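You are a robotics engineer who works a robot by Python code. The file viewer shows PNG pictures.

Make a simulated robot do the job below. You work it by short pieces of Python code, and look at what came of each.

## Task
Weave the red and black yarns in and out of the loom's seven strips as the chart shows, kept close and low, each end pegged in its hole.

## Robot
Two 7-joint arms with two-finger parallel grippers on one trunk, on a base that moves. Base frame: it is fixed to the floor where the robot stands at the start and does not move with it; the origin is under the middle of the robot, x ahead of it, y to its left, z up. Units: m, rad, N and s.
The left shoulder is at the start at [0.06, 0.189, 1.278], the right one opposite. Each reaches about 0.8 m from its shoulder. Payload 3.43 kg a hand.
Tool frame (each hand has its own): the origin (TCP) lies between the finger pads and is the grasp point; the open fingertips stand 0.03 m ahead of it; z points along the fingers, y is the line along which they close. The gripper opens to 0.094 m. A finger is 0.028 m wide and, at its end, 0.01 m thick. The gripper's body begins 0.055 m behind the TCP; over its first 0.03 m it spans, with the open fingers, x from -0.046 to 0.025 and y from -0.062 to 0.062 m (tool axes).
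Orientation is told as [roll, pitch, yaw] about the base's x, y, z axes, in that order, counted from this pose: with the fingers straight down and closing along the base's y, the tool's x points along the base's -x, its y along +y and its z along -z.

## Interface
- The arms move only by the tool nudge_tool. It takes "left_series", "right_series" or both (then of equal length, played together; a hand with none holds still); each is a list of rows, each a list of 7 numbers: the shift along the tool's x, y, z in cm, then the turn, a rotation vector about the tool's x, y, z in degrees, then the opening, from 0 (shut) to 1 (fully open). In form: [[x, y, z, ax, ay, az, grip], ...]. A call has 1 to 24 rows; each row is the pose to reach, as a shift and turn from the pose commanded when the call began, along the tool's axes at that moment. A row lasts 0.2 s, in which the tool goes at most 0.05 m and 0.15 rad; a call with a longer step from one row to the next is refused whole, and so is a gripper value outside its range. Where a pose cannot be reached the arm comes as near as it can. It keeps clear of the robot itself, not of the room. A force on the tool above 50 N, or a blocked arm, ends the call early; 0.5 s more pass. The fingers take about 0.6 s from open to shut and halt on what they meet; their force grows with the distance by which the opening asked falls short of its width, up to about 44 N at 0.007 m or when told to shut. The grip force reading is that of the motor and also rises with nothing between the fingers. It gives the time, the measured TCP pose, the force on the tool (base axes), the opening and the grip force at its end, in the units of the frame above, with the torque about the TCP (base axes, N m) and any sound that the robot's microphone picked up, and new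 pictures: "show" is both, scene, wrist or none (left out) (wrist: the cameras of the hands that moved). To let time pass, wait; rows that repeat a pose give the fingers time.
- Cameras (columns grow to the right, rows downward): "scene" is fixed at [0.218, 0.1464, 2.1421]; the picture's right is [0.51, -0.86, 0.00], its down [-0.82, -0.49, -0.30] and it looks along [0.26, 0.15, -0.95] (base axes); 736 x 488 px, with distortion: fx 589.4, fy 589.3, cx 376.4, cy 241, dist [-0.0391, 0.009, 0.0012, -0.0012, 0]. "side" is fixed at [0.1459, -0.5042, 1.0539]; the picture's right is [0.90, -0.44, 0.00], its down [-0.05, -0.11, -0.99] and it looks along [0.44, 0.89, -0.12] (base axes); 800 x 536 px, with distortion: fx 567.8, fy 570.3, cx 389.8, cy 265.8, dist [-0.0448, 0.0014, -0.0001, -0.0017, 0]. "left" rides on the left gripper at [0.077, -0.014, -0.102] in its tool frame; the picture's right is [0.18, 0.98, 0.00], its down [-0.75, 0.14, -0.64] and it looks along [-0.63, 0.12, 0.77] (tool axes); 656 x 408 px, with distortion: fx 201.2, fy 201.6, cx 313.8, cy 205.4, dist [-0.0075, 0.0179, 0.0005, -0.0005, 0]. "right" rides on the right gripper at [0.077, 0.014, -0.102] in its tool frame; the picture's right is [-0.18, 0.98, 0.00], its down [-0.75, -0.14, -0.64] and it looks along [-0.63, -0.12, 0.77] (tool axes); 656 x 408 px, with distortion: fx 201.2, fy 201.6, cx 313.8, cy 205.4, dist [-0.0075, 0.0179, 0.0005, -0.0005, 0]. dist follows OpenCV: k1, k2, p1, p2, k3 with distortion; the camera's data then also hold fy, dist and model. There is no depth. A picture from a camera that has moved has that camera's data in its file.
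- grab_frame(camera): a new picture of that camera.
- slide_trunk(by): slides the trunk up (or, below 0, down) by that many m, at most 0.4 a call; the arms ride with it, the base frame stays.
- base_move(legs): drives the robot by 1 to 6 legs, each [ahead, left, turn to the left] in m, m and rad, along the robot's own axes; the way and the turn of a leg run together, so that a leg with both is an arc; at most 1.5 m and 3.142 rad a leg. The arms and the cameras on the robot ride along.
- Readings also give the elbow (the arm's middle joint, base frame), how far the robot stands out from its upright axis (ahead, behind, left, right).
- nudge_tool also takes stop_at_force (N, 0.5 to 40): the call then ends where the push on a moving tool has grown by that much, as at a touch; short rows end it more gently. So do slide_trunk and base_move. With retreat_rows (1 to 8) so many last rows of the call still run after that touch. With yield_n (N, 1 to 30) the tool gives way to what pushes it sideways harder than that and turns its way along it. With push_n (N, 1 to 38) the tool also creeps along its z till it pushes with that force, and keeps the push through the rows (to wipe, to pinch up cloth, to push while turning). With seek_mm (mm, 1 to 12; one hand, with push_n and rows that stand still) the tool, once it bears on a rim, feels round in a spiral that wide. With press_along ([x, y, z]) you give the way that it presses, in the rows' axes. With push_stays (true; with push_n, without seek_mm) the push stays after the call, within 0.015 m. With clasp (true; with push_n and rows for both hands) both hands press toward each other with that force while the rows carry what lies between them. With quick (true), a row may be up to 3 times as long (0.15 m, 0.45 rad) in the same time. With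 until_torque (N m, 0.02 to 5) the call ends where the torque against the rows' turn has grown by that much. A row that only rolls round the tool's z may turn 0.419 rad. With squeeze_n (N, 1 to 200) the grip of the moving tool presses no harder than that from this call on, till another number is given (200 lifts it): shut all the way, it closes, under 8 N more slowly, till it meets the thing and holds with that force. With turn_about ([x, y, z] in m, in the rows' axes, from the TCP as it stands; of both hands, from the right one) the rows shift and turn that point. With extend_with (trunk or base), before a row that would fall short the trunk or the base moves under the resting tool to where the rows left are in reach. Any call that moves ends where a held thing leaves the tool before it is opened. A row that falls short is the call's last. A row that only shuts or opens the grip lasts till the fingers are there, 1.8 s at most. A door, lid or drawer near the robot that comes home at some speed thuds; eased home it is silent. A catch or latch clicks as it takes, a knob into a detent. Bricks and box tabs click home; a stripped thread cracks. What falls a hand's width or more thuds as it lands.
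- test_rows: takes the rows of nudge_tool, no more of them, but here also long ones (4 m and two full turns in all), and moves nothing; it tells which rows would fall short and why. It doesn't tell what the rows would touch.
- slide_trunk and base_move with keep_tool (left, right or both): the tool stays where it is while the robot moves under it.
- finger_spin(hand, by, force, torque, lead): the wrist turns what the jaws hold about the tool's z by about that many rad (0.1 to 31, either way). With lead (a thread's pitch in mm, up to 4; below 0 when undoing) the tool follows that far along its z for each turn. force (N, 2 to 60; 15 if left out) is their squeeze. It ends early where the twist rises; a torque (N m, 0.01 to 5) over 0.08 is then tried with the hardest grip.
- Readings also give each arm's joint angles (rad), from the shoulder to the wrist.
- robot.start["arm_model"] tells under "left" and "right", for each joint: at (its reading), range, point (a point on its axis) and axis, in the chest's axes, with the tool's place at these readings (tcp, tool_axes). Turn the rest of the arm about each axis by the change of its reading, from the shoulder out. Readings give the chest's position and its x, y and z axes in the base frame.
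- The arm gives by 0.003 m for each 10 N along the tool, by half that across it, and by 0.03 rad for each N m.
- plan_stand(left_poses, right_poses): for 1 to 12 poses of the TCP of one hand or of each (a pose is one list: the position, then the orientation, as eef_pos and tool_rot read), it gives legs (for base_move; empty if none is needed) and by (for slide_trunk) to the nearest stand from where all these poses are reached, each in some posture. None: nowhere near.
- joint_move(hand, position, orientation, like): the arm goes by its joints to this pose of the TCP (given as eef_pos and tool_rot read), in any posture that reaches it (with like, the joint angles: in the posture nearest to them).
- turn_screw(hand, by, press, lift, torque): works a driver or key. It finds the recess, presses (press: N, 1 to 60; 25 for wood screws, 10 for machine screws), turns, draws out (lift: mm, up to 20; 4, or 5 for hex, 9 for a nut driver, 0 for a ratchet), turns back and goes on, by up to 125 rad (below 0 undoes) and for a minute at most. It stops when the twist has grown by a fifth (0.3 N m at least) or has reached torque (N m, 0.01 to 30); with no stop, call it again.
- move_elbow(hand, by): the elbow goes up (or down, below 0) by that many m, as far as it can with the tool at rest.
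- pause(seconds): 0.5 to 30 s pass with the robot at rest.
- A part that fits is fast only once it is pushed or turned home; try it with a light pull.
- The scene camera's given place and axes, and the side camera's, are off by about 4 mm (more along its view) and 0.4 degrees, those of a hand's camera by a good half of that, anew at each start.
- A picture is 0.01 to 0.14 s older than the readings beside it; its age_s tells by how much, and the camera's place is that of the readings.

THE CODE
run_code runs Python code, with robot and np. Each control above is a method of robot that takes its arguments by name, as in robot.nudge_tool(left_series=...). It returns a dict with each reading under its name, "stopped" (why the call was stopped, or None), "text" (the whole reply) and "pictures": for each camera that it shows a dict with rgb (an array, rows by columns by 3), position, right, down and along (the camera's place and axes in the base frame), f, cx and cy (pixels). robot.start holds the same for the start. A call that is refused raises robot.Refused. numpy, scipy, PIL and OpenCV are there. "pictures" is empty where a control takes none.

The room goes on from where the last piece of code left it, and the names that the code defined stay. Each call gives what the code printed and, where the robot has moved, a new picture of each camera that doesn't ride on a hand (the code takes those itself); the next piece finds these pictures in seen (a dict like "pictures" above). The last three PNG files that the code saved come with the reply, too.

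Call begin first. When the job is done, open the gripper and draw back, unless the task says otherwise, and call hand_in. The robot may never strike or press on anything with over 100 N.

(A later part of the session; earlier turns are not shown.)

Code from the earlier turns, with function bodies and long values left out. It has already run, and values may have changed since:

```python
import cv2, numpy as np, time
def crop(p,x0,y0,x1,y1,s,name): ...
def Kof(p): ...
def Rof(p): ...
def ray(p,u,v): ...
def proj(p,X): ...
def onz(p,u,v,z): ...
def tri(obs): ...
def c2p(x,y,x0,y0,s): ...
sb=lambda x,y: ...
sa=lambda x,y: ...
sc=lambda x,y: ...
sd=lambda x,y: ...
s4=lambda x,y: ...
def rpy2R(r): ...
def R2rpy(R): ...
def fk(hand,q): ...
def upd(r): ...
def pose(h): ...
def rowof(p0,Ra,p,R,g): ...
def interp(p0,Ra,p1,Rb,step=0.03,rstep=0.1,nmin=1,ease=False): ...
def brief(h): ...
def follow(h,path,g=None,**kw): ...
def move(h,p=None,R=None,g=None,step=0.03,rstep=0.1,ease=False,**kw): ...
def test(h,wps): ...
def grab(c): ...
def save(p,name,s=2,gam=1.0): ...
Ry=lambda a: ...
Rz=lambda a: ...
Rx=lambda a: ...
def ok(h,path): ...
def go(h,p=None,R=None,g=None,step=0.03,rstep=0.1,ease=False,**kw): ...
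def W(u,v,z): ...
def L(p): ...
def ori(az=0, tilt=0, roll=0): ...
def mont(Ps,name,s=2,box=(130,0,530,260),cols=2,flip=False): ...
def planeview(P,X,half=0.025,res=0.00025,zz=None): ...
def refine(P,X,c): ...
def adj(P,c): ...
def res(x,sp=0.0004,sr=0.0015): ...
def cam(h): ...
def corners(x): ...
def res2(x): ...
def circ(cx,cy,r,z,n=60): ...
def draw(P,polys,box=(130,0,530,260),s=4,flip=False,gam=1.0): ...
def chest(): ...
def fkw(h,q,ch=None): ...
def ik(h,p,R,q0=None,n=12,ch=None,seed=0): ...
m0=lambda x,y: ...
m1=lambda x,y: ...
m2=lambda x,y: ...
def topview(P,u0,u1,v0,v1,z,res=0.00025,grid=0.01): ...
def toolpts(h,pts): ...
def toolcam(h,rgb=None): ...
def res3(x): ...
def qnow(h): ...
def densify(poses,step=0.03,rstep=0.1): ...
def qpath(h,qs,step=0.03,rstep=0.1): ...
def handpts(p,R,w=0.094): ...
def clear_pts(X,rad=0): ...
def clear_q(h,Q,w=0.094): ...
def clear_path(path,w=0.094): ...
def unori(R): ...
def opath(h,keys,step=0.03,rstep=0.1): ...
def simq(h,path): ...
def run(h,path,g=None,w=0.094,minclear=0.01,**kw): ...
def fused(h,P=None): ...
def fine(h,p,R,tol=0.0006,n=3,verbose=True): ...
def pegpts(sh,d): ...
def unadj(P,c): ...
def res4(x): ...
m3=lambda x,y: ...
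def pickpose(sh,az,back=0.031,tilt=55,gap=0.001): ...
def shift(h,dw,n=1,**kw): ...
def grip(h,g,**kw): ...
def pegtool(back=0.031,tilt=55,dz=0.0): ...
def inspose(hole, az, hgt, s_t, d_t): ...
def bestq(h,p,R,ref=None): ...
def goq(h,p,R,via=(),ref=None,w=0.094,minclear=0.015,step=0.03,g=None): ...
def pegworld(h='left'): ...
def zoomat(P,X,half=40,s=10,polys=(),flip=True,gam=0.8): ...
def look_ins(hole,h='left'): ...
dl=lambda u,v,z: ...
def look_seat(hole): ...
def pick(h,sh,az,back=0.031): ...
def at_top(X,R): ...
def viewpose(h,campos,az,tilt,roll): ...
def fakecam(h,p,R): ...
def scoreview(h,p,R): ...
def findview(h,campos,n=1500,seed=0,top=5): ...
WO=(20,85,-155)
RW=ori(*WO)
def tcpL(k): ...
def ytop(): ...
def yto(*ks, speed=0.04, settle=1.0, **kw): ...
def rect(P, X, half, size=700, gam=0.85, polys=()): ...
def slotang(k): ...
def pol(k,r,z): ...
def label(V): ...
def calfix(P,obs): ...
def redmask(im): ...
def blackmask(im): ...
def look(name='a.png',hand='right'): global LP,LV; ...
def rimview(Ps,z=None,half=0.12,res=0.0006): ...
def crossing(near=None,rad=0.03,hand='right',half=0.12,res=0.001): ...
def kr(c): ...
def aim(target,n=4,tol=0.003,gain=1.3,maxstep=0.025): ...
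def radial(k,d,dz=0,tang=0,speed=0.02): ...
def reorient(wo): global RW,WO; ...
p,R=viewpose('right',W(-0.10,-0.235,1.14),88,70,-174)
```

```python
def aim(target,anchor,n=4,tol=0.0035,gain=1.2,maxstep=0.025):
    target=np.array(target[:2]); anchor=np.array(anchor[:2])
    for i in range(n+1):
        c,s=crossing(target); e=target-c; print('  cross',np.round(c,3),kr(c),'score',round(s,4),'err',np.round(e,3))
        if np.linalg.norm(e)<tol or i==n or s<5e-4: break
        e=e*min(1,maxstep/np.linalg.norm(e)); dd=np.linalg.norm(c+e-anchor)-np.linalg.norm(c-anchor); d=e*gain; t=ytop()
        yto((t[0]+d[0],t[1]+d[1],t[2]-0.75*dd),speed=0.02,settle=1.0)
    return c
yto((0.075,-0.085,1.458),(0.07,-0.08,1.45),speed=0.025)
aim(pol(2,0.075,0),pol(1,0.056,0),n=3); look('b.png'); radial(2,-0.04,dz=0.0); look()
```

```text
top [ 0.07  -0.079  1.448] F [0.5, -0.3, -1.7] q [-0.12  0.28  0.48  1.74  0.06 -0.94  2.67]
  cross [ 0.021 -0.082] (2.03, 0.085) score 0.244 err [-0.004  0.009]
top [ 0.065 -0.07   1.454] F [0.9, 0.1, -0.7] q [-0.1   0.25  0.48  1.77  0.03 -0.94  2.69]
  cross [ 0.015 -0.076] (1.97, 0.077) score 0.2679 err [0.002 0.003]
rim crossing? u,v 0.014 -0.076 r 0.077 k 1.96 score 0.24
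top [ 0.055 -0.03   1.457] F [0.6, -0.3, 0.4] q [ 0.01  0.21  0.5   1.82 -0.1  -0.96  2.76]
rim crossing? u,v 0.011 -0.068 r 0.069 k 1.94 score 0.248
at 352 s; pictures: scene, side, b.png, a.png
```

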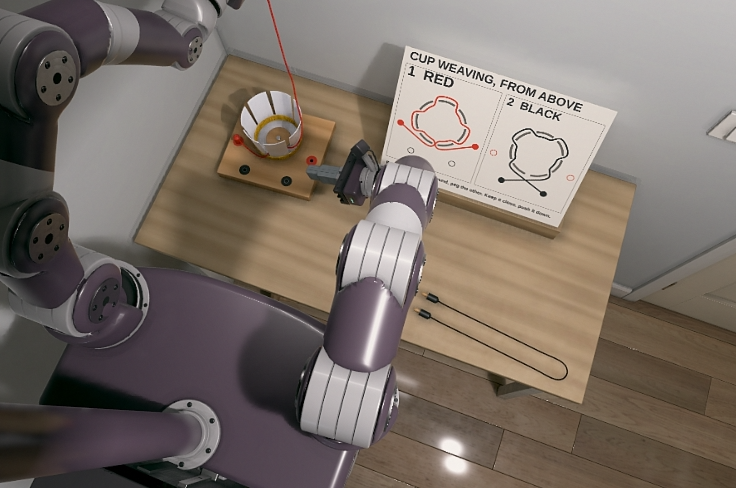

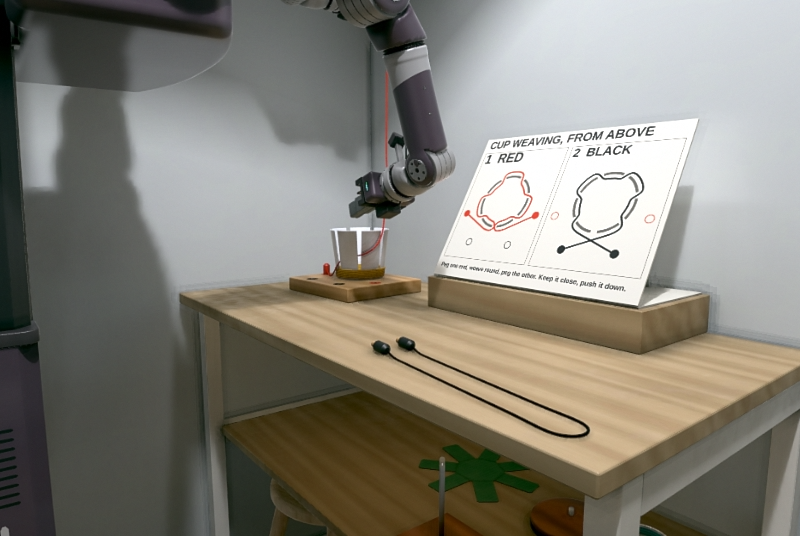

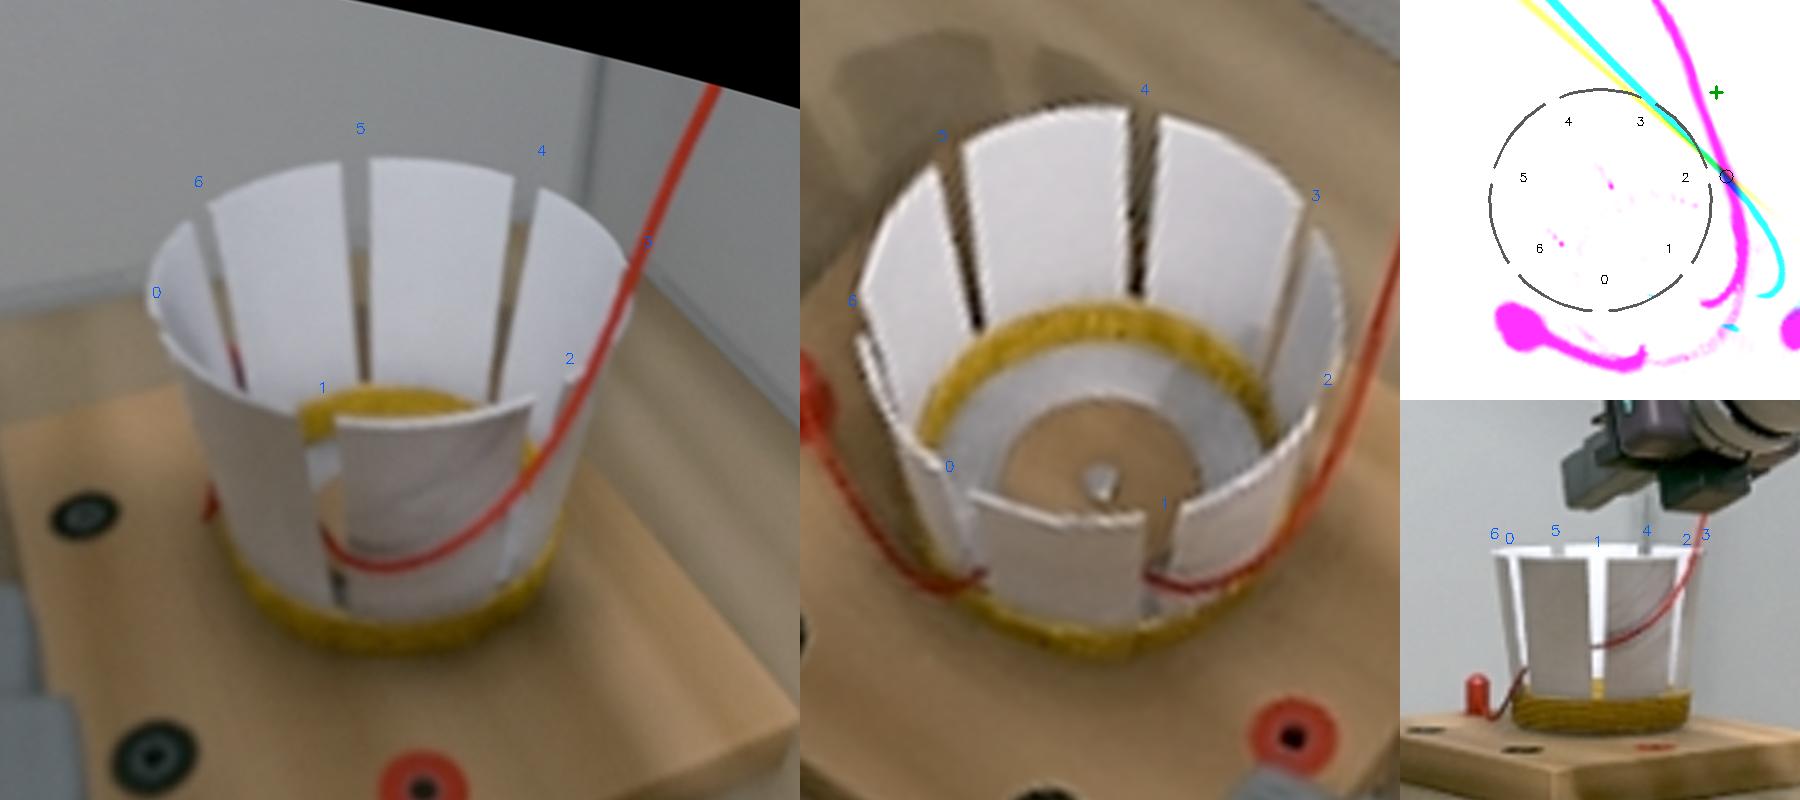

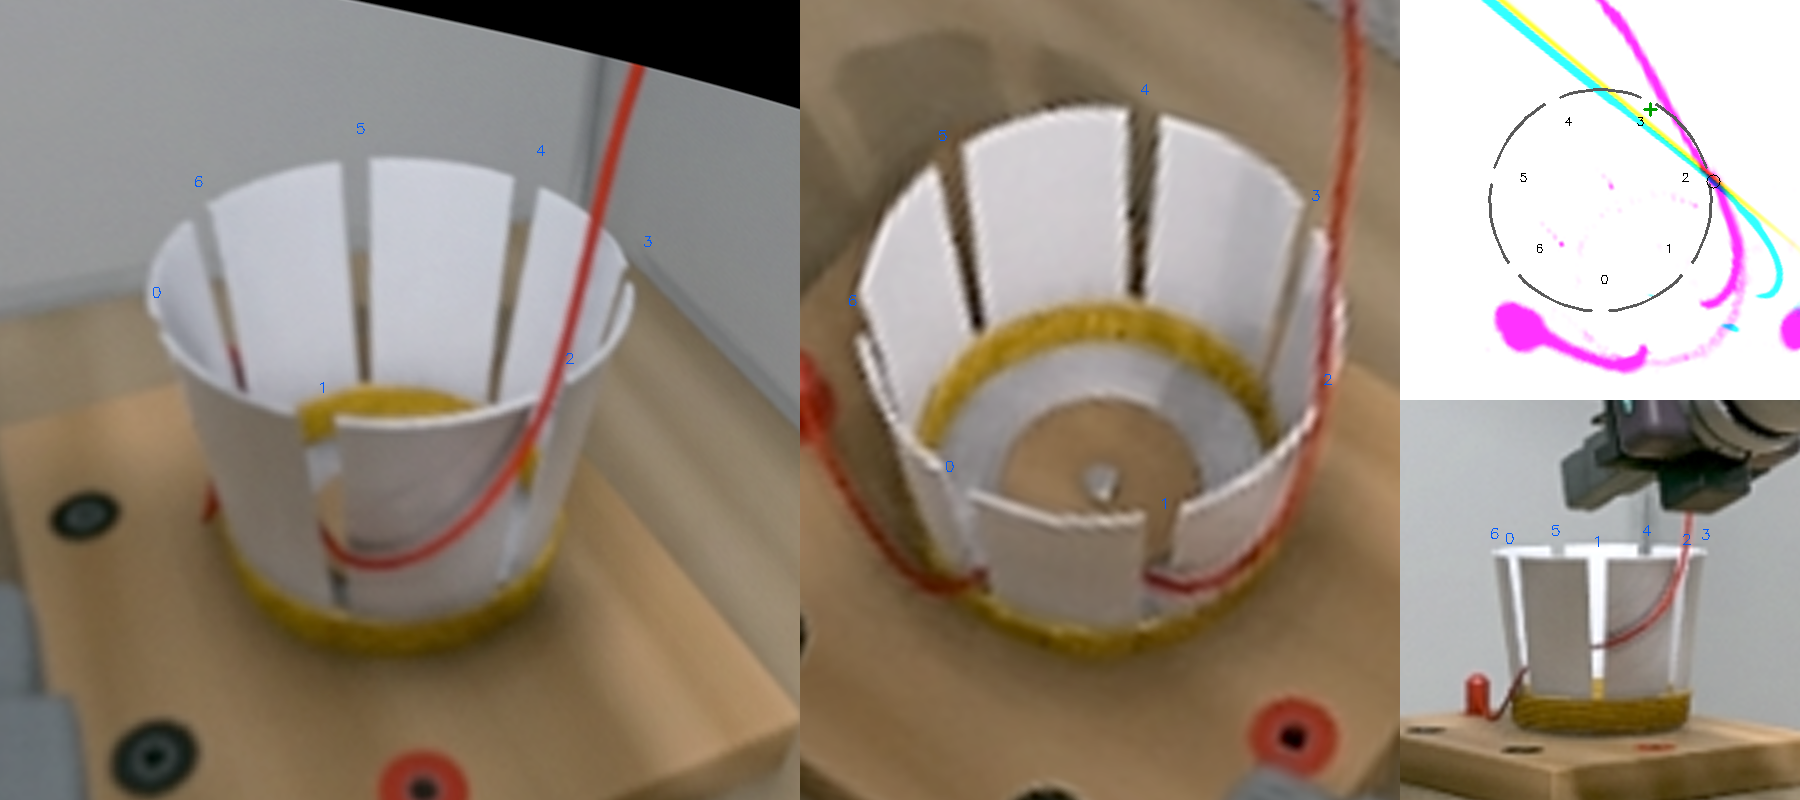

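```python
yto((0.055,-0.015,1.448),(0.045,0.02,1.438),speed=0.02,settle=1.5); look()
```

```text
top [0.047 0.02  1.436] F [-0.1, -0.3, -0.8] q [ 0.16  0.26  0.47  1.89 -0.27 -1.06  2.84]
rim crossing? u,v 0.02 -0.049 r 0.053 k 2.19 score 0.13
at 357 s; pictures: scene, side, a.png
```

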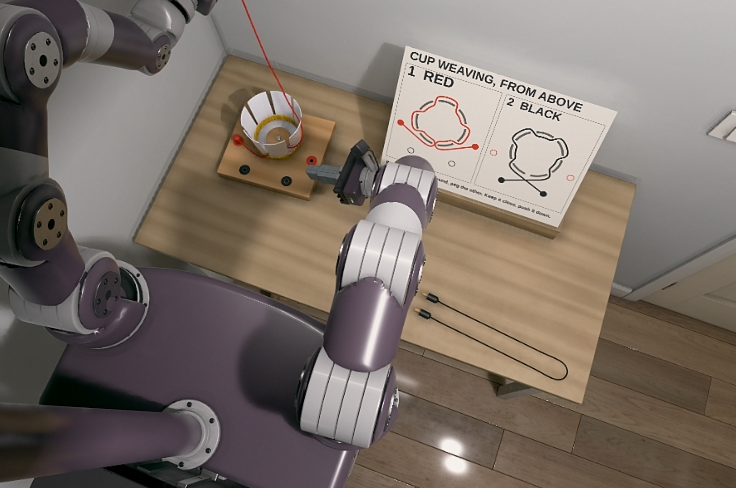

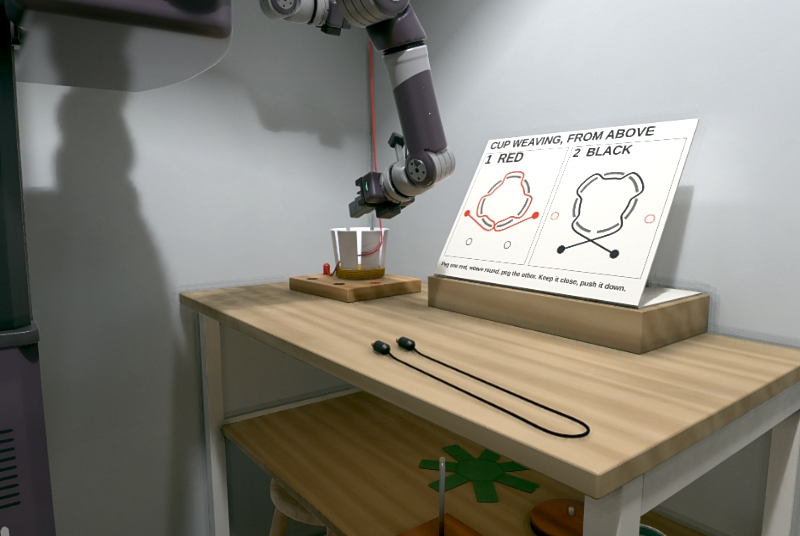

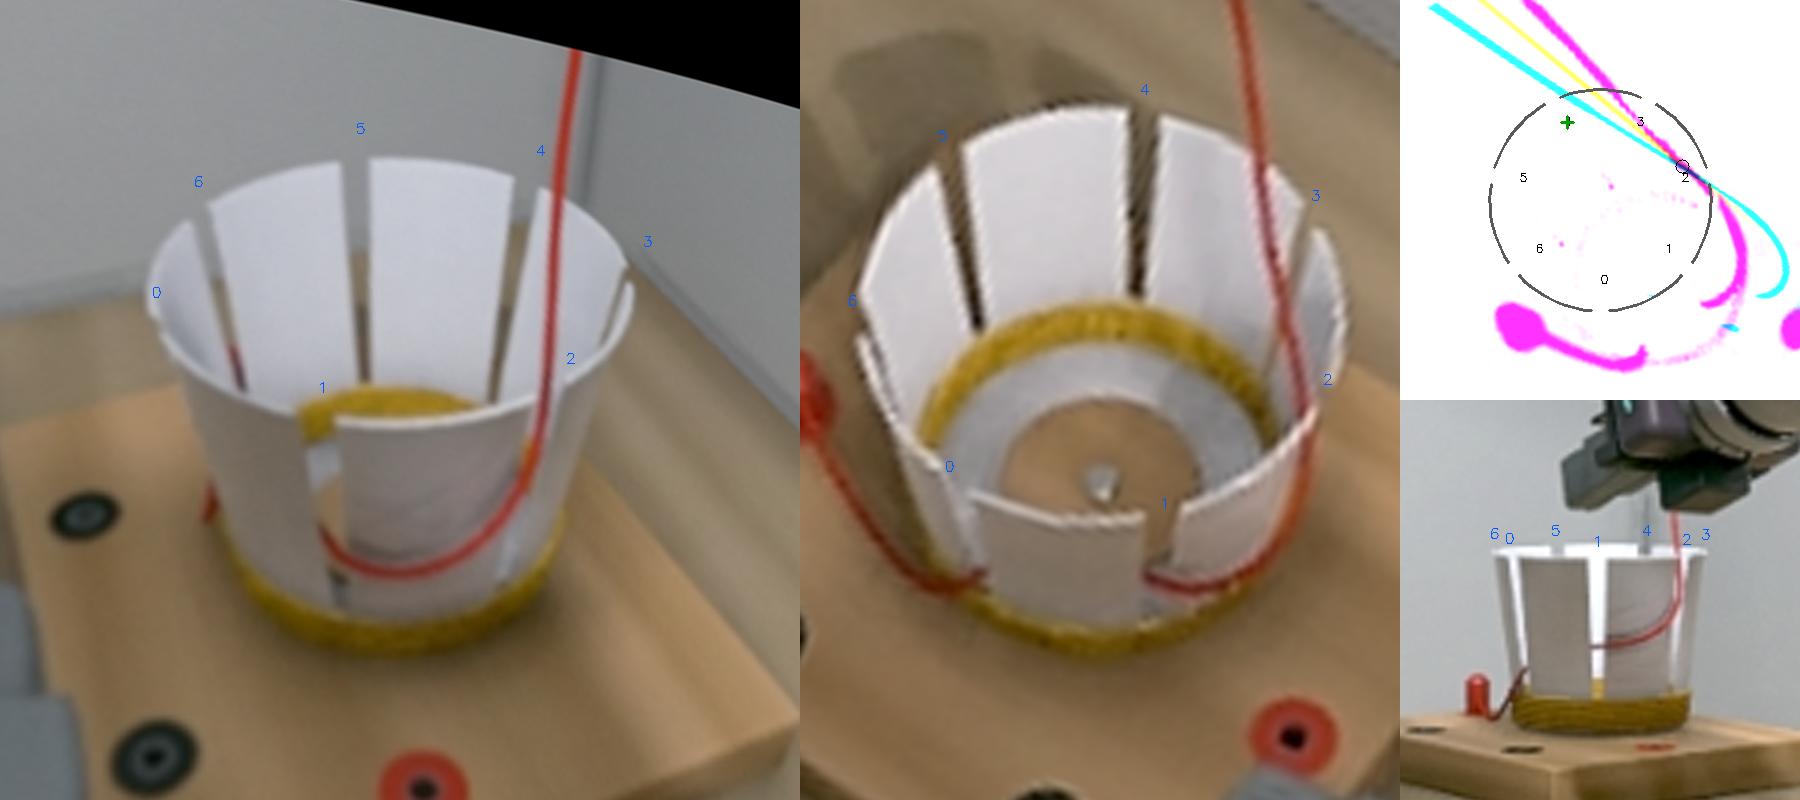

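```python
yto((0.05,0.06,1.41),(0.055,0.075,1.375),speed=0.025,settle=1.5); look('b.png')
yto((0.055,0.07,1.345),speed=0.025,settle=1.5); look()
```

```text
top [0.054 0.076 1.373] F [-0.3, 0.6, 0.0] q [ 0.31  0.44  0.52  1.77 -0.41 -1.21  2.86]
rim crossing? u,v 0.04 0.014 r 0.042 k 3.87 score 0.172
top [0.055 0.07  1.347] F [0.1, -0.5, 0.0] q [ 0.29  0.51  0.56  1.74 -0.39 -1.26  2.83]
rim crossing? u,v 0.046 0.038 r 0.059 k 4.27 score 0.068
at 367 s; pictures: scene, side, b.png, a.png
```

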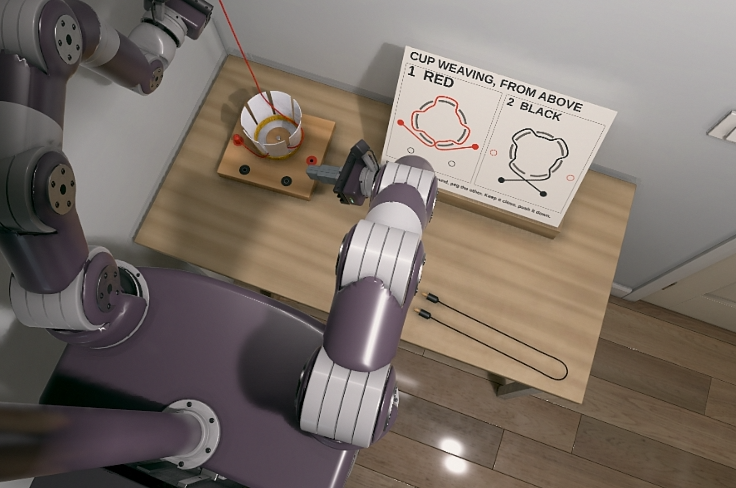

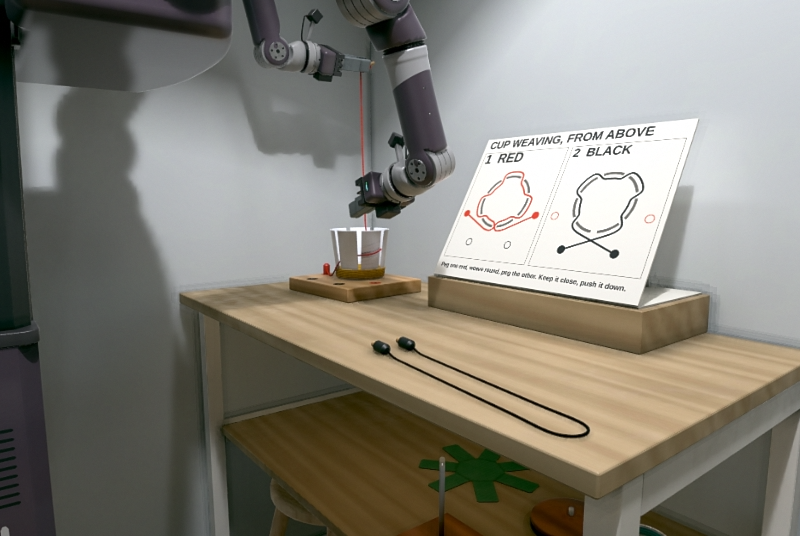

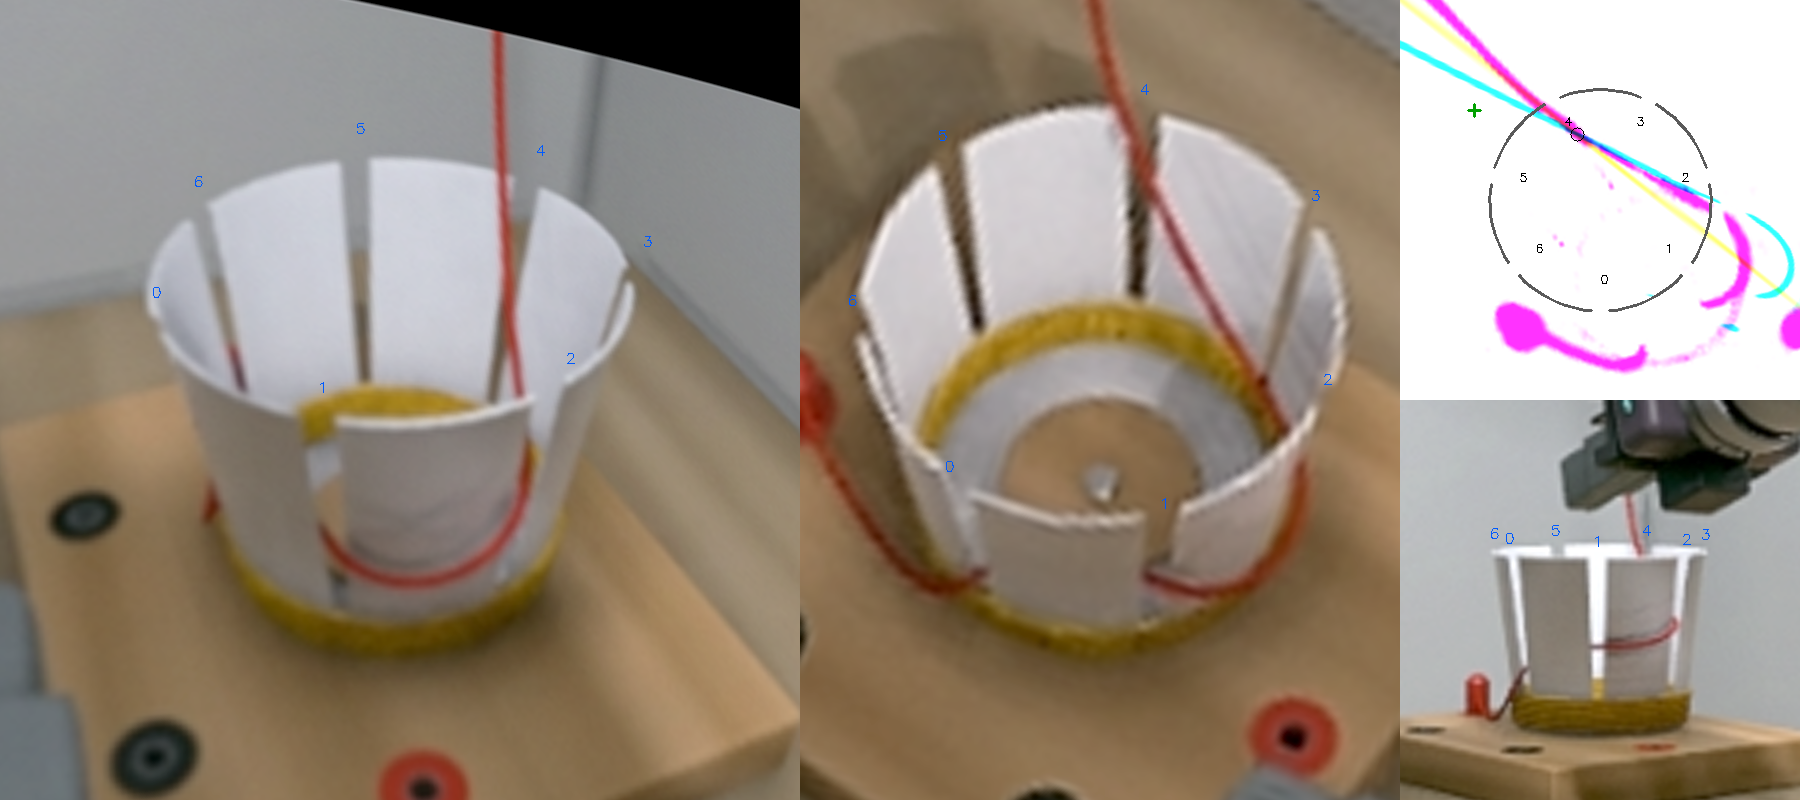

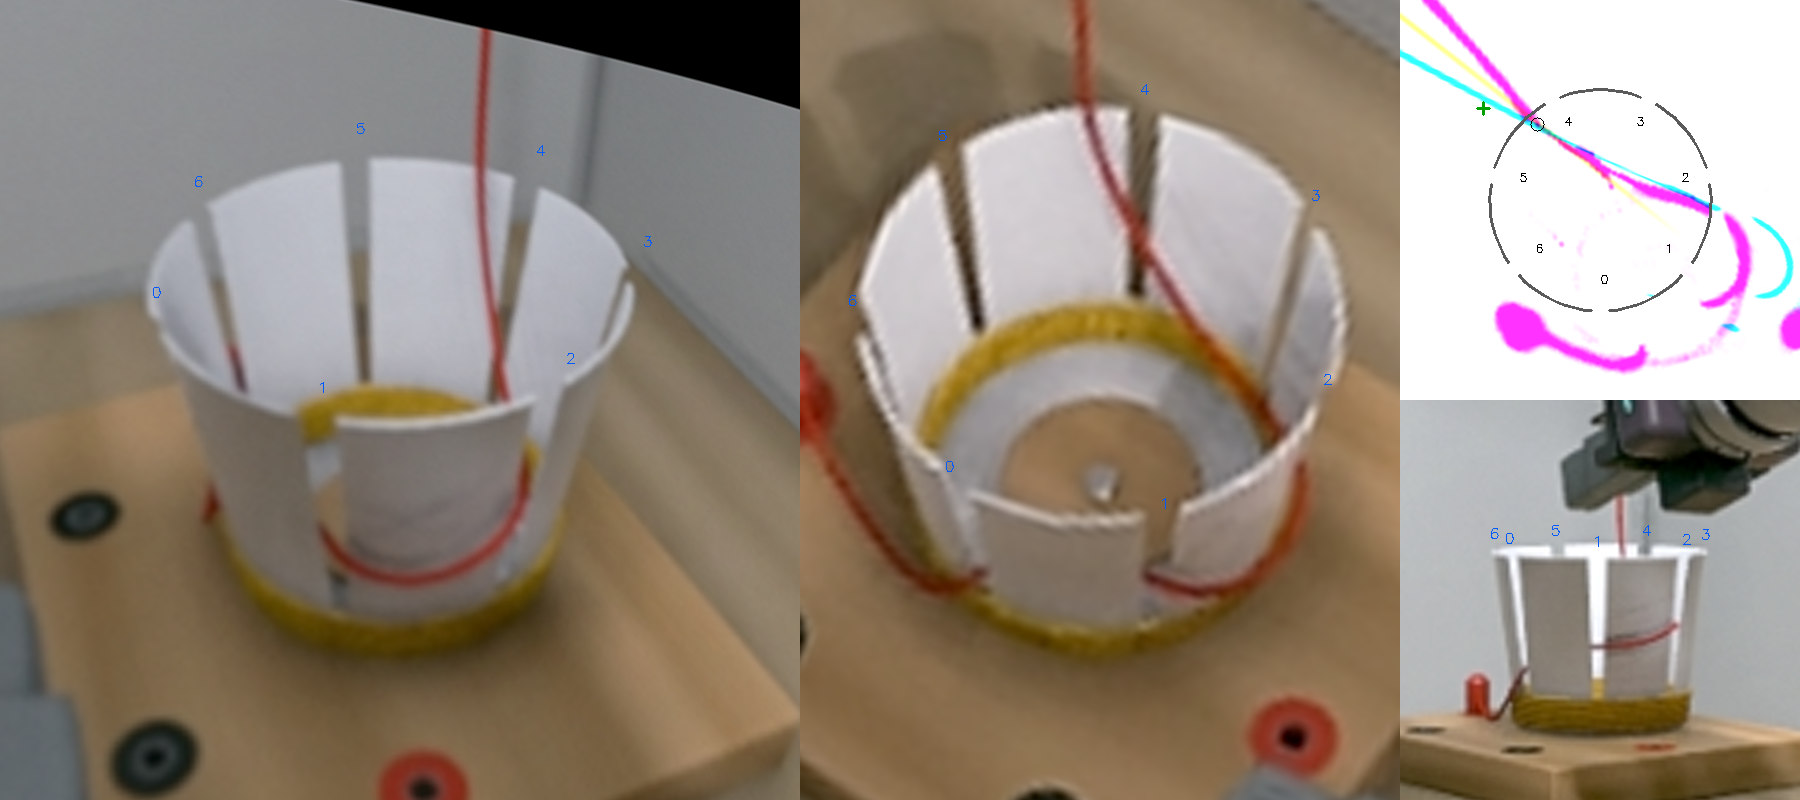

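```python
yto((0.06,0.05,1.37),(0.07,0.005,1.385),speed=0.025,settle=1.5)
aim(pol(3,0.057,0),pol(2,0.06,0),n=3); look('b.png'); radial(3,0.04,dz=-0.008); look()
```

```text
top [0.071 0.004 1.383] F [-0.1, 0.1, 0.6] q [ 0.11  0.43  0.52  1.76 -0.2  -1.14  2.79]
  cross [ 0.061 -0.003] (3.45, 0.061) score 0.1377 err [-0.01  -0.022]
top [ 0.059 -0.022  1.401] F [0.3, -0.1, 0.3] q [ 0.03  0.36  0.52  1.82 -0.1  -1.12  2.75]
  cross [ 0.055 -0.021] (3.09, 0.059) score 0.172 err [-0.004 -0.004]
top [ 0.054 -0.027  1.405] F [-0.1, 0.0, 0.0] q [ 0.02  0.34  0.52  1.83 -0.11 -1.12  2.76]
  cross [ 0.052 -0.024] (3.02, 0.057) score 0.1064 err [-0.001 -0.001]
rim crossing? u,v 0.051 -0.025 r 0.057 k 3.0 score 0.104
top [ 0.09  -0.043  1.398] F [0.3, 0.0, -0.5] q [-0.02  0.45  0.48  1.69 -0.06 -1.06  2.74]
rim crossing? u,v 0.065 -0.03 r 0.071 k 3.02 score 0.27
at 383 s; pictures: scene, side, b.png, a.png
```

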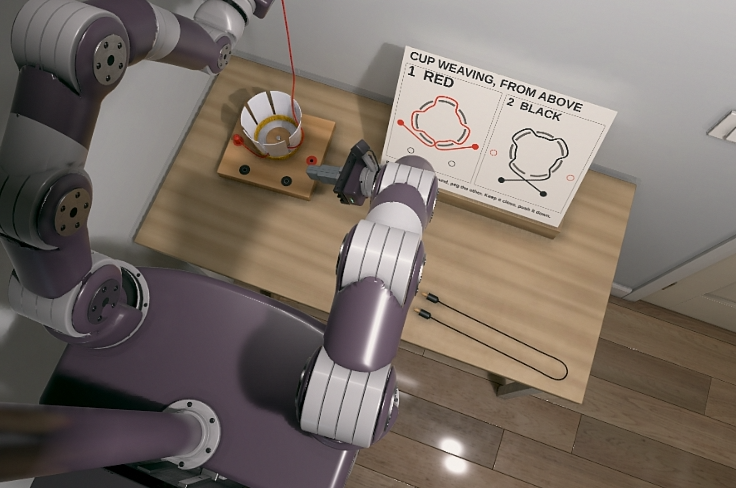

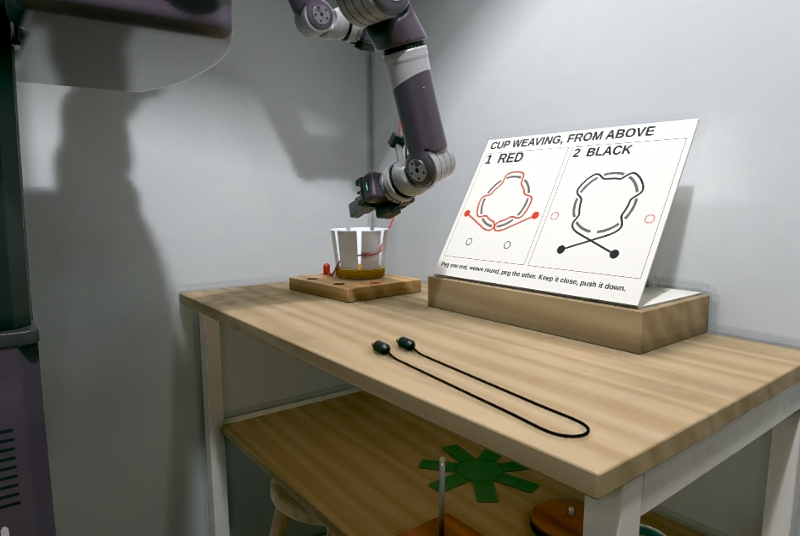

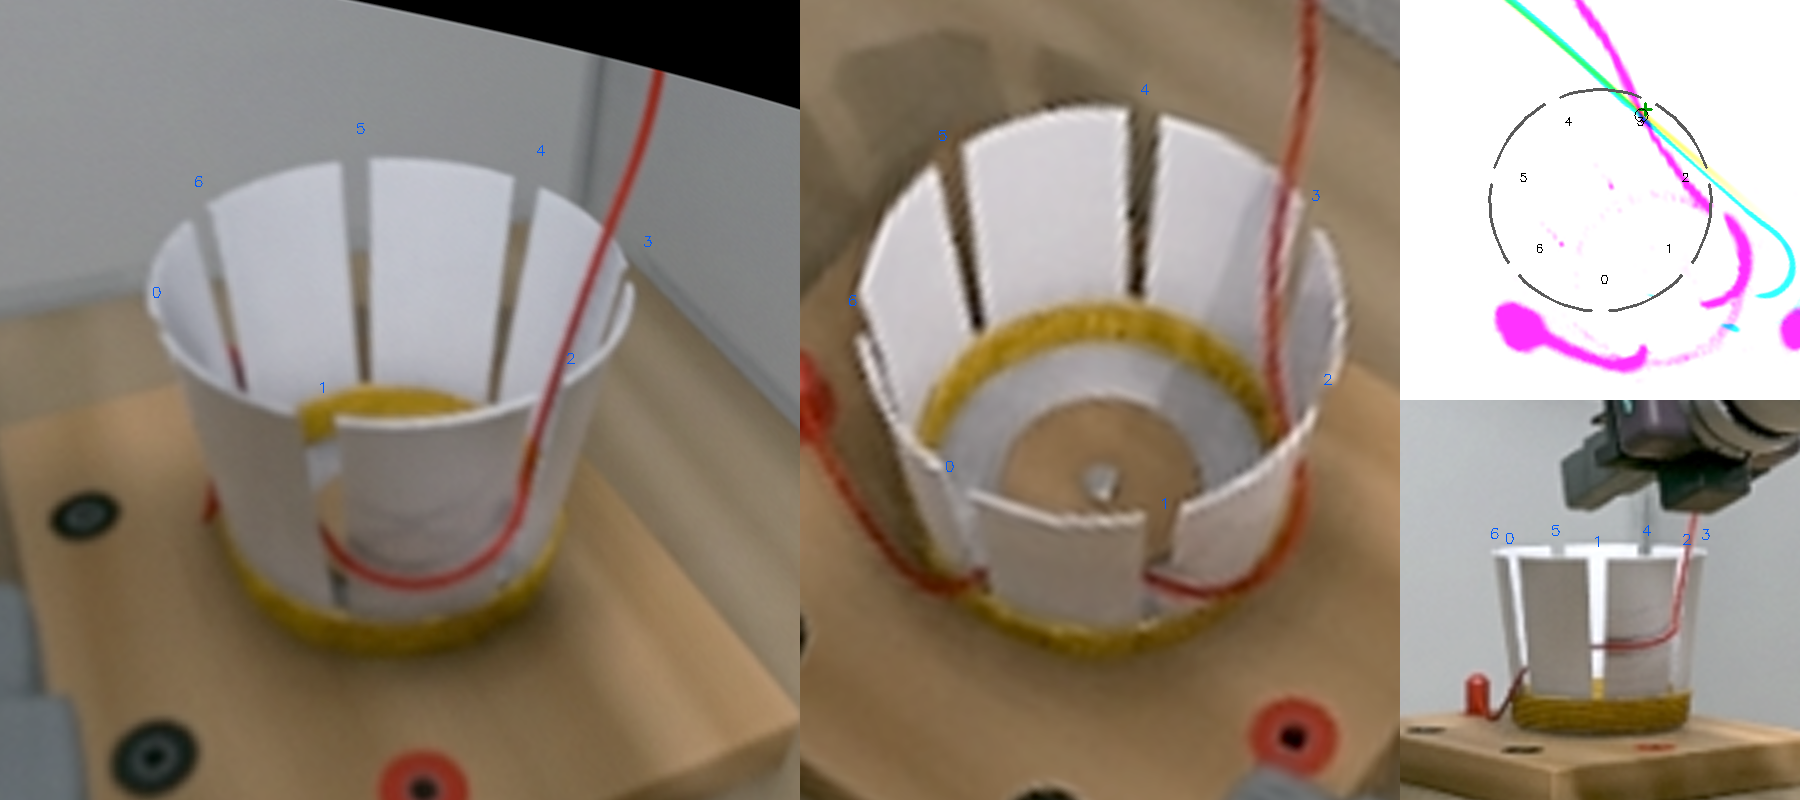

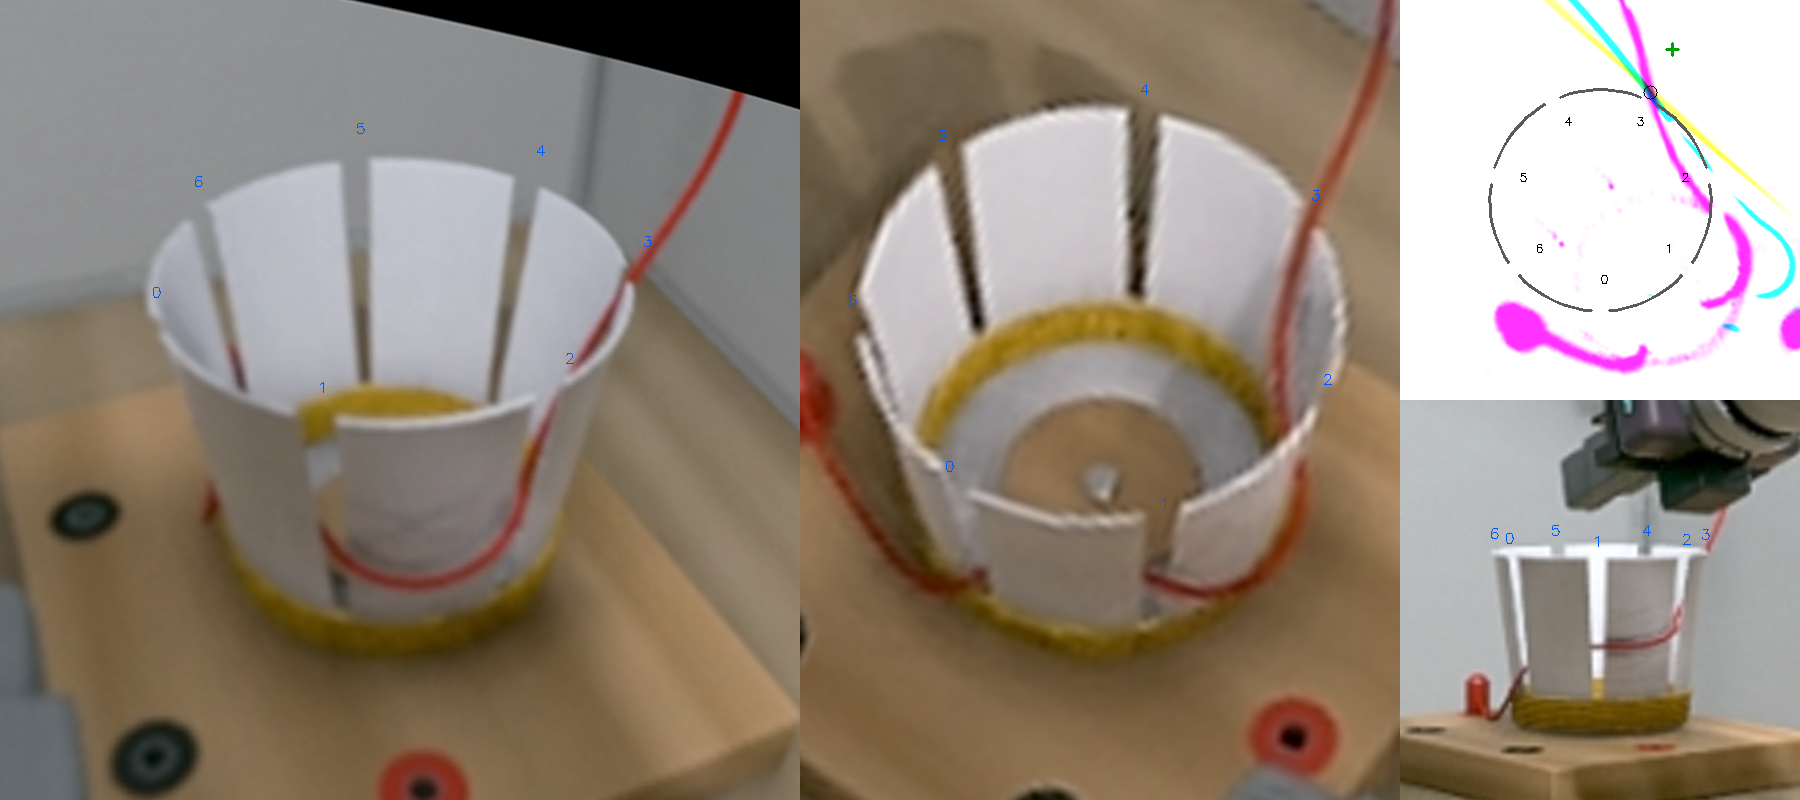

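```python
yto((0.12,-0.03,1.375),(0.135,-0.005,1.335),(0.135,0.0,1.28),speed=0.025,settle=1.5); look('b.png')
yto((0.125,0.03,1.315),speed=0.025,settle=1.5); look()
```

```text
top [ 0.135 -0.002  1.281] F [0.8, -0.1, -0.4] q [ 0.09  0.85  0.49  1.38 -0.18 -1.16  2.77]
rim crossing? u,v 0.118 -0.011 r 0.118 k 3.39 score 0.081
top [0.125 0.03  1.313] F [-0.7, -0.8, 0.0] q [ 0.17  0.74  0.49  1.46 -0.27 -1.13  2.83]
rim crossing? u,v 0.106 0.007 r 0.106 k 3.58 score 0.118
at 396 s; pictures: scene, side, b.png, a.png
```

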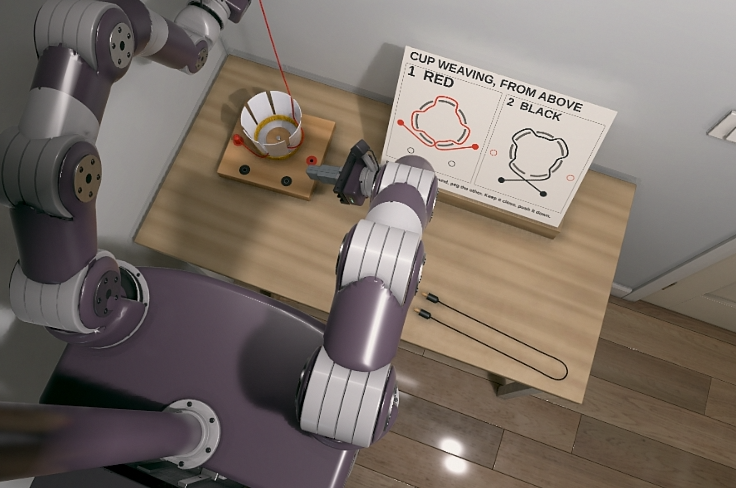

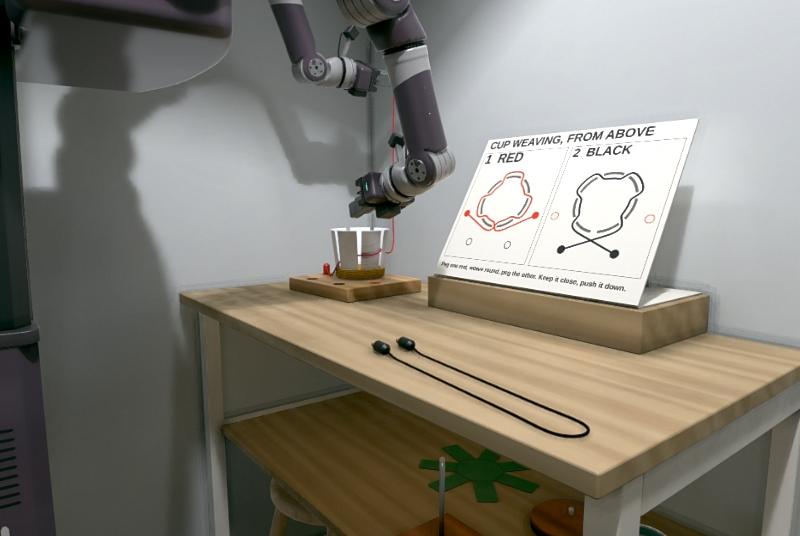

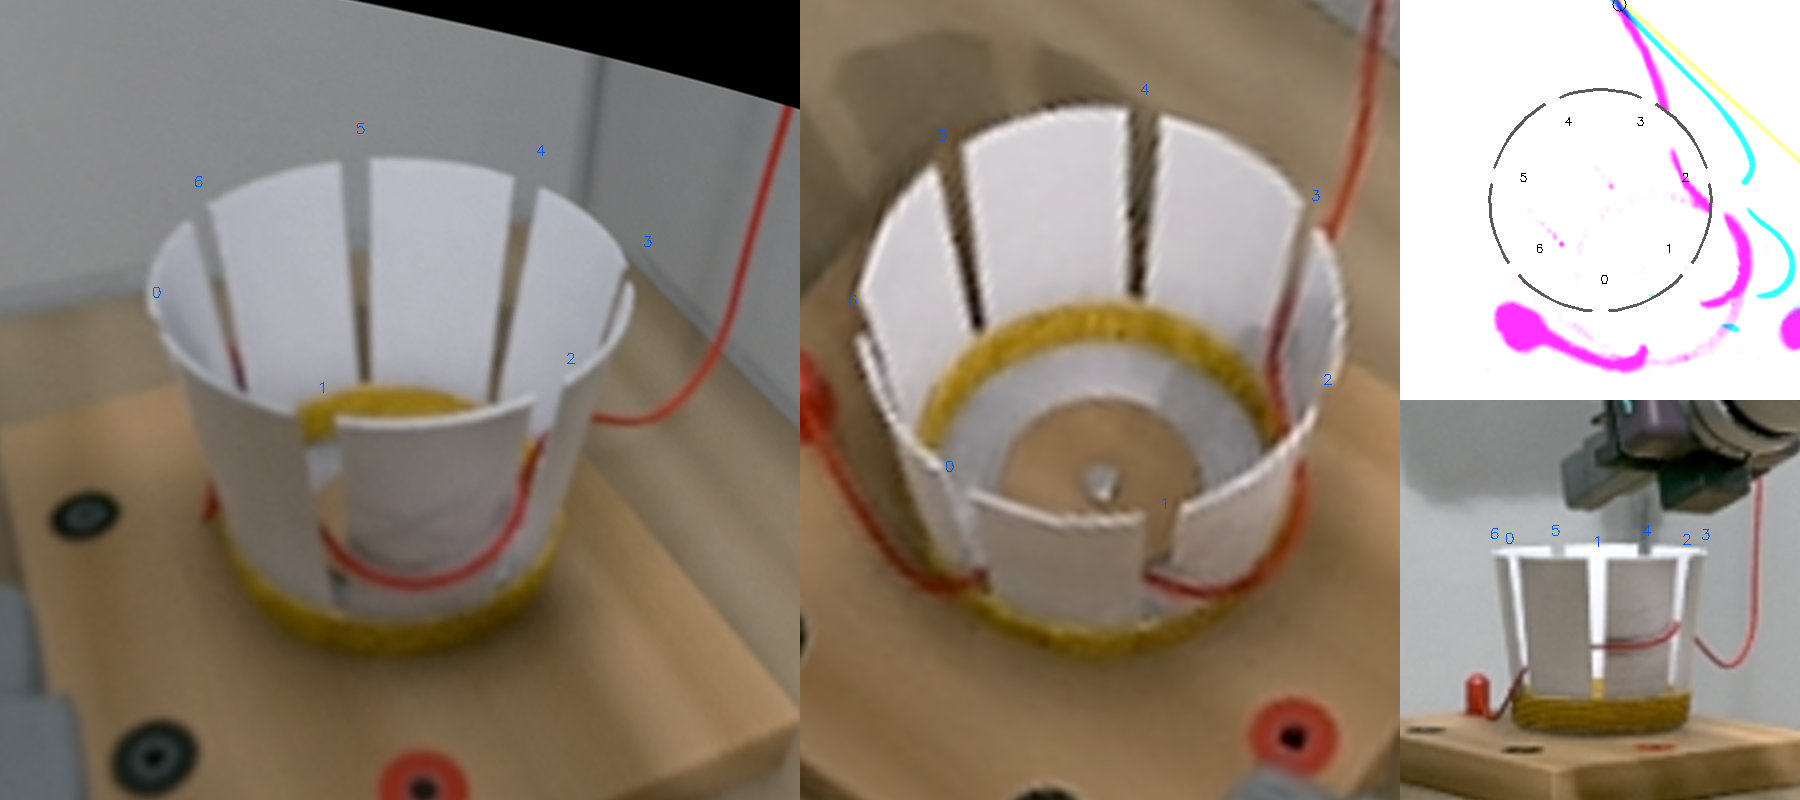

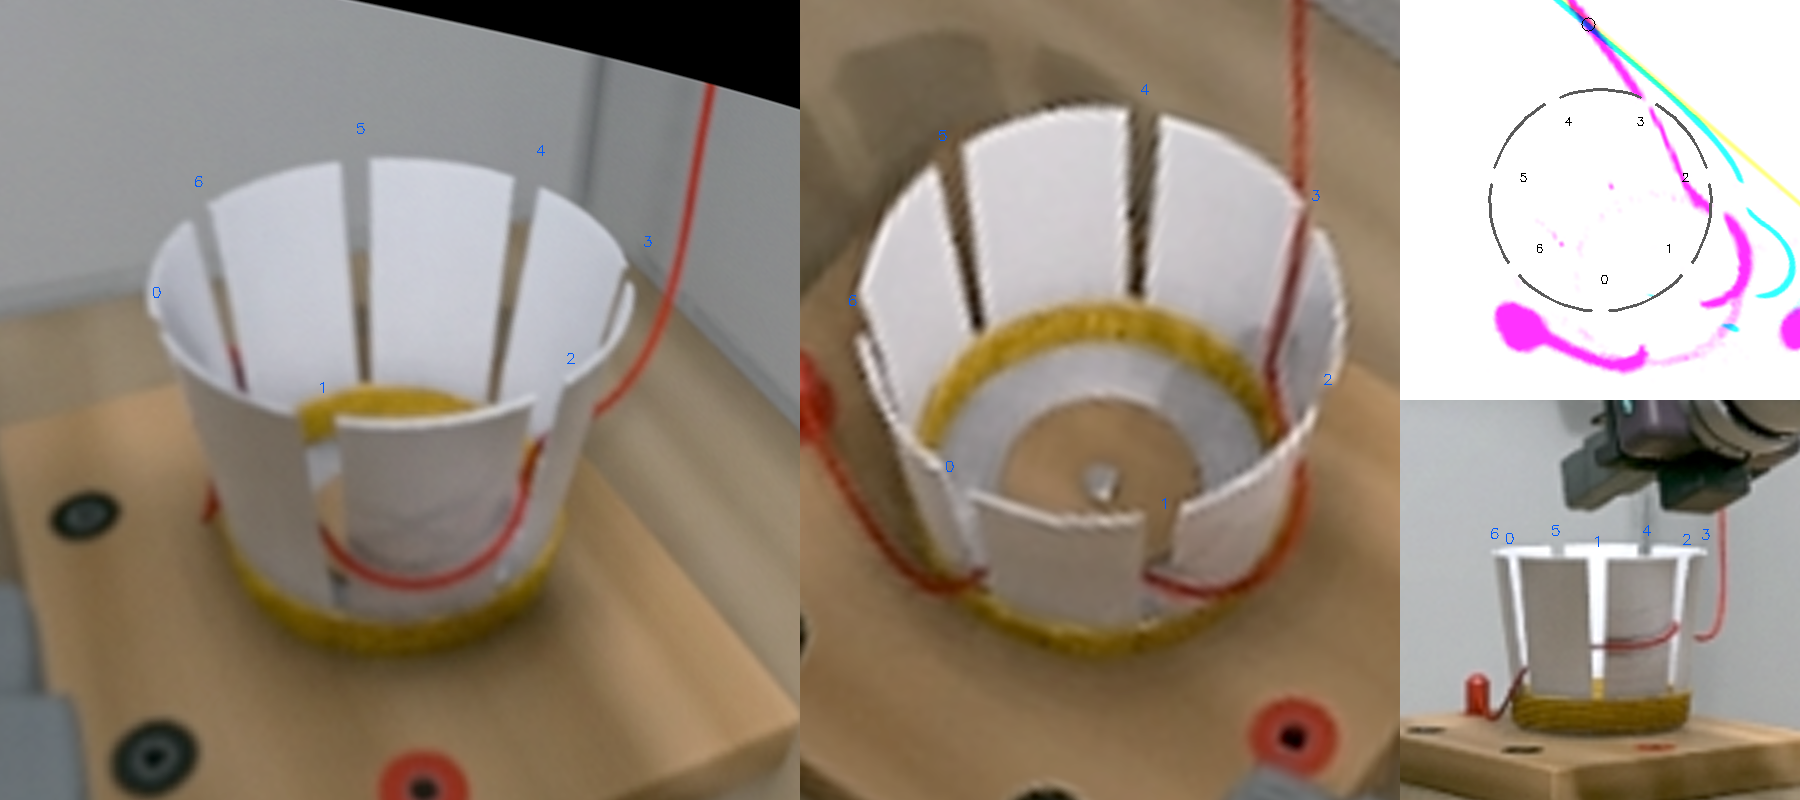

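```python
yto((0.10,0.06,1.325),(0.085,0.068,1.33),speed=0.025,settle=1.5)
aim(pol(4.04,0.075,0),pol(3,0.058,0),n=3); look('b.png'); radial(4,-0.045,dz=-0.004,tang=0.005); look()
```

```text
top [0.086 0.069 1.331] F [-1.1, 0.0, 0.2] q [ 0.27  0.61  0.54  1.6  -0.38 -1.21  2.84]
  cross [0.077 0.015] (3.71, 0.078) score 0.0869 err [-0.011  0.02 ]
top [0.072 0.093 1.321] F [0.3, 0.3, -0.1] q [ 0.34  0.62  0.56  1.61 -0.44 -1.26  2.86]
  cross [0.069 0.025] (3.89, 0.073) score 0.1441 err [-0.003  0.01 ]
top [0.07  0.105 1.315] F [0.1, 0.5, -0.2] q [ 0.37  0.64  0.56  1.6  -0.46 -1.26  2.85]
  cross [0.067 0.032] (4.0, 0.074) score 0.1427 err [-0.001  0.003]
rim crossing? u,v 0.068 0.032 r 0.075 k 4.0 score 0.128
top [0.026 0.09  1.309] F [-0.5, -1.0, 0.5] q [ 0.37  0.54  0.65  1.74 -0.46 -1.38  2.8 ]
rim crossing? u,v 0.05 0.043 r 0.066 k 4.3 score 0.022
at 411 s; pictures: scene, side, b.png, a.png
```

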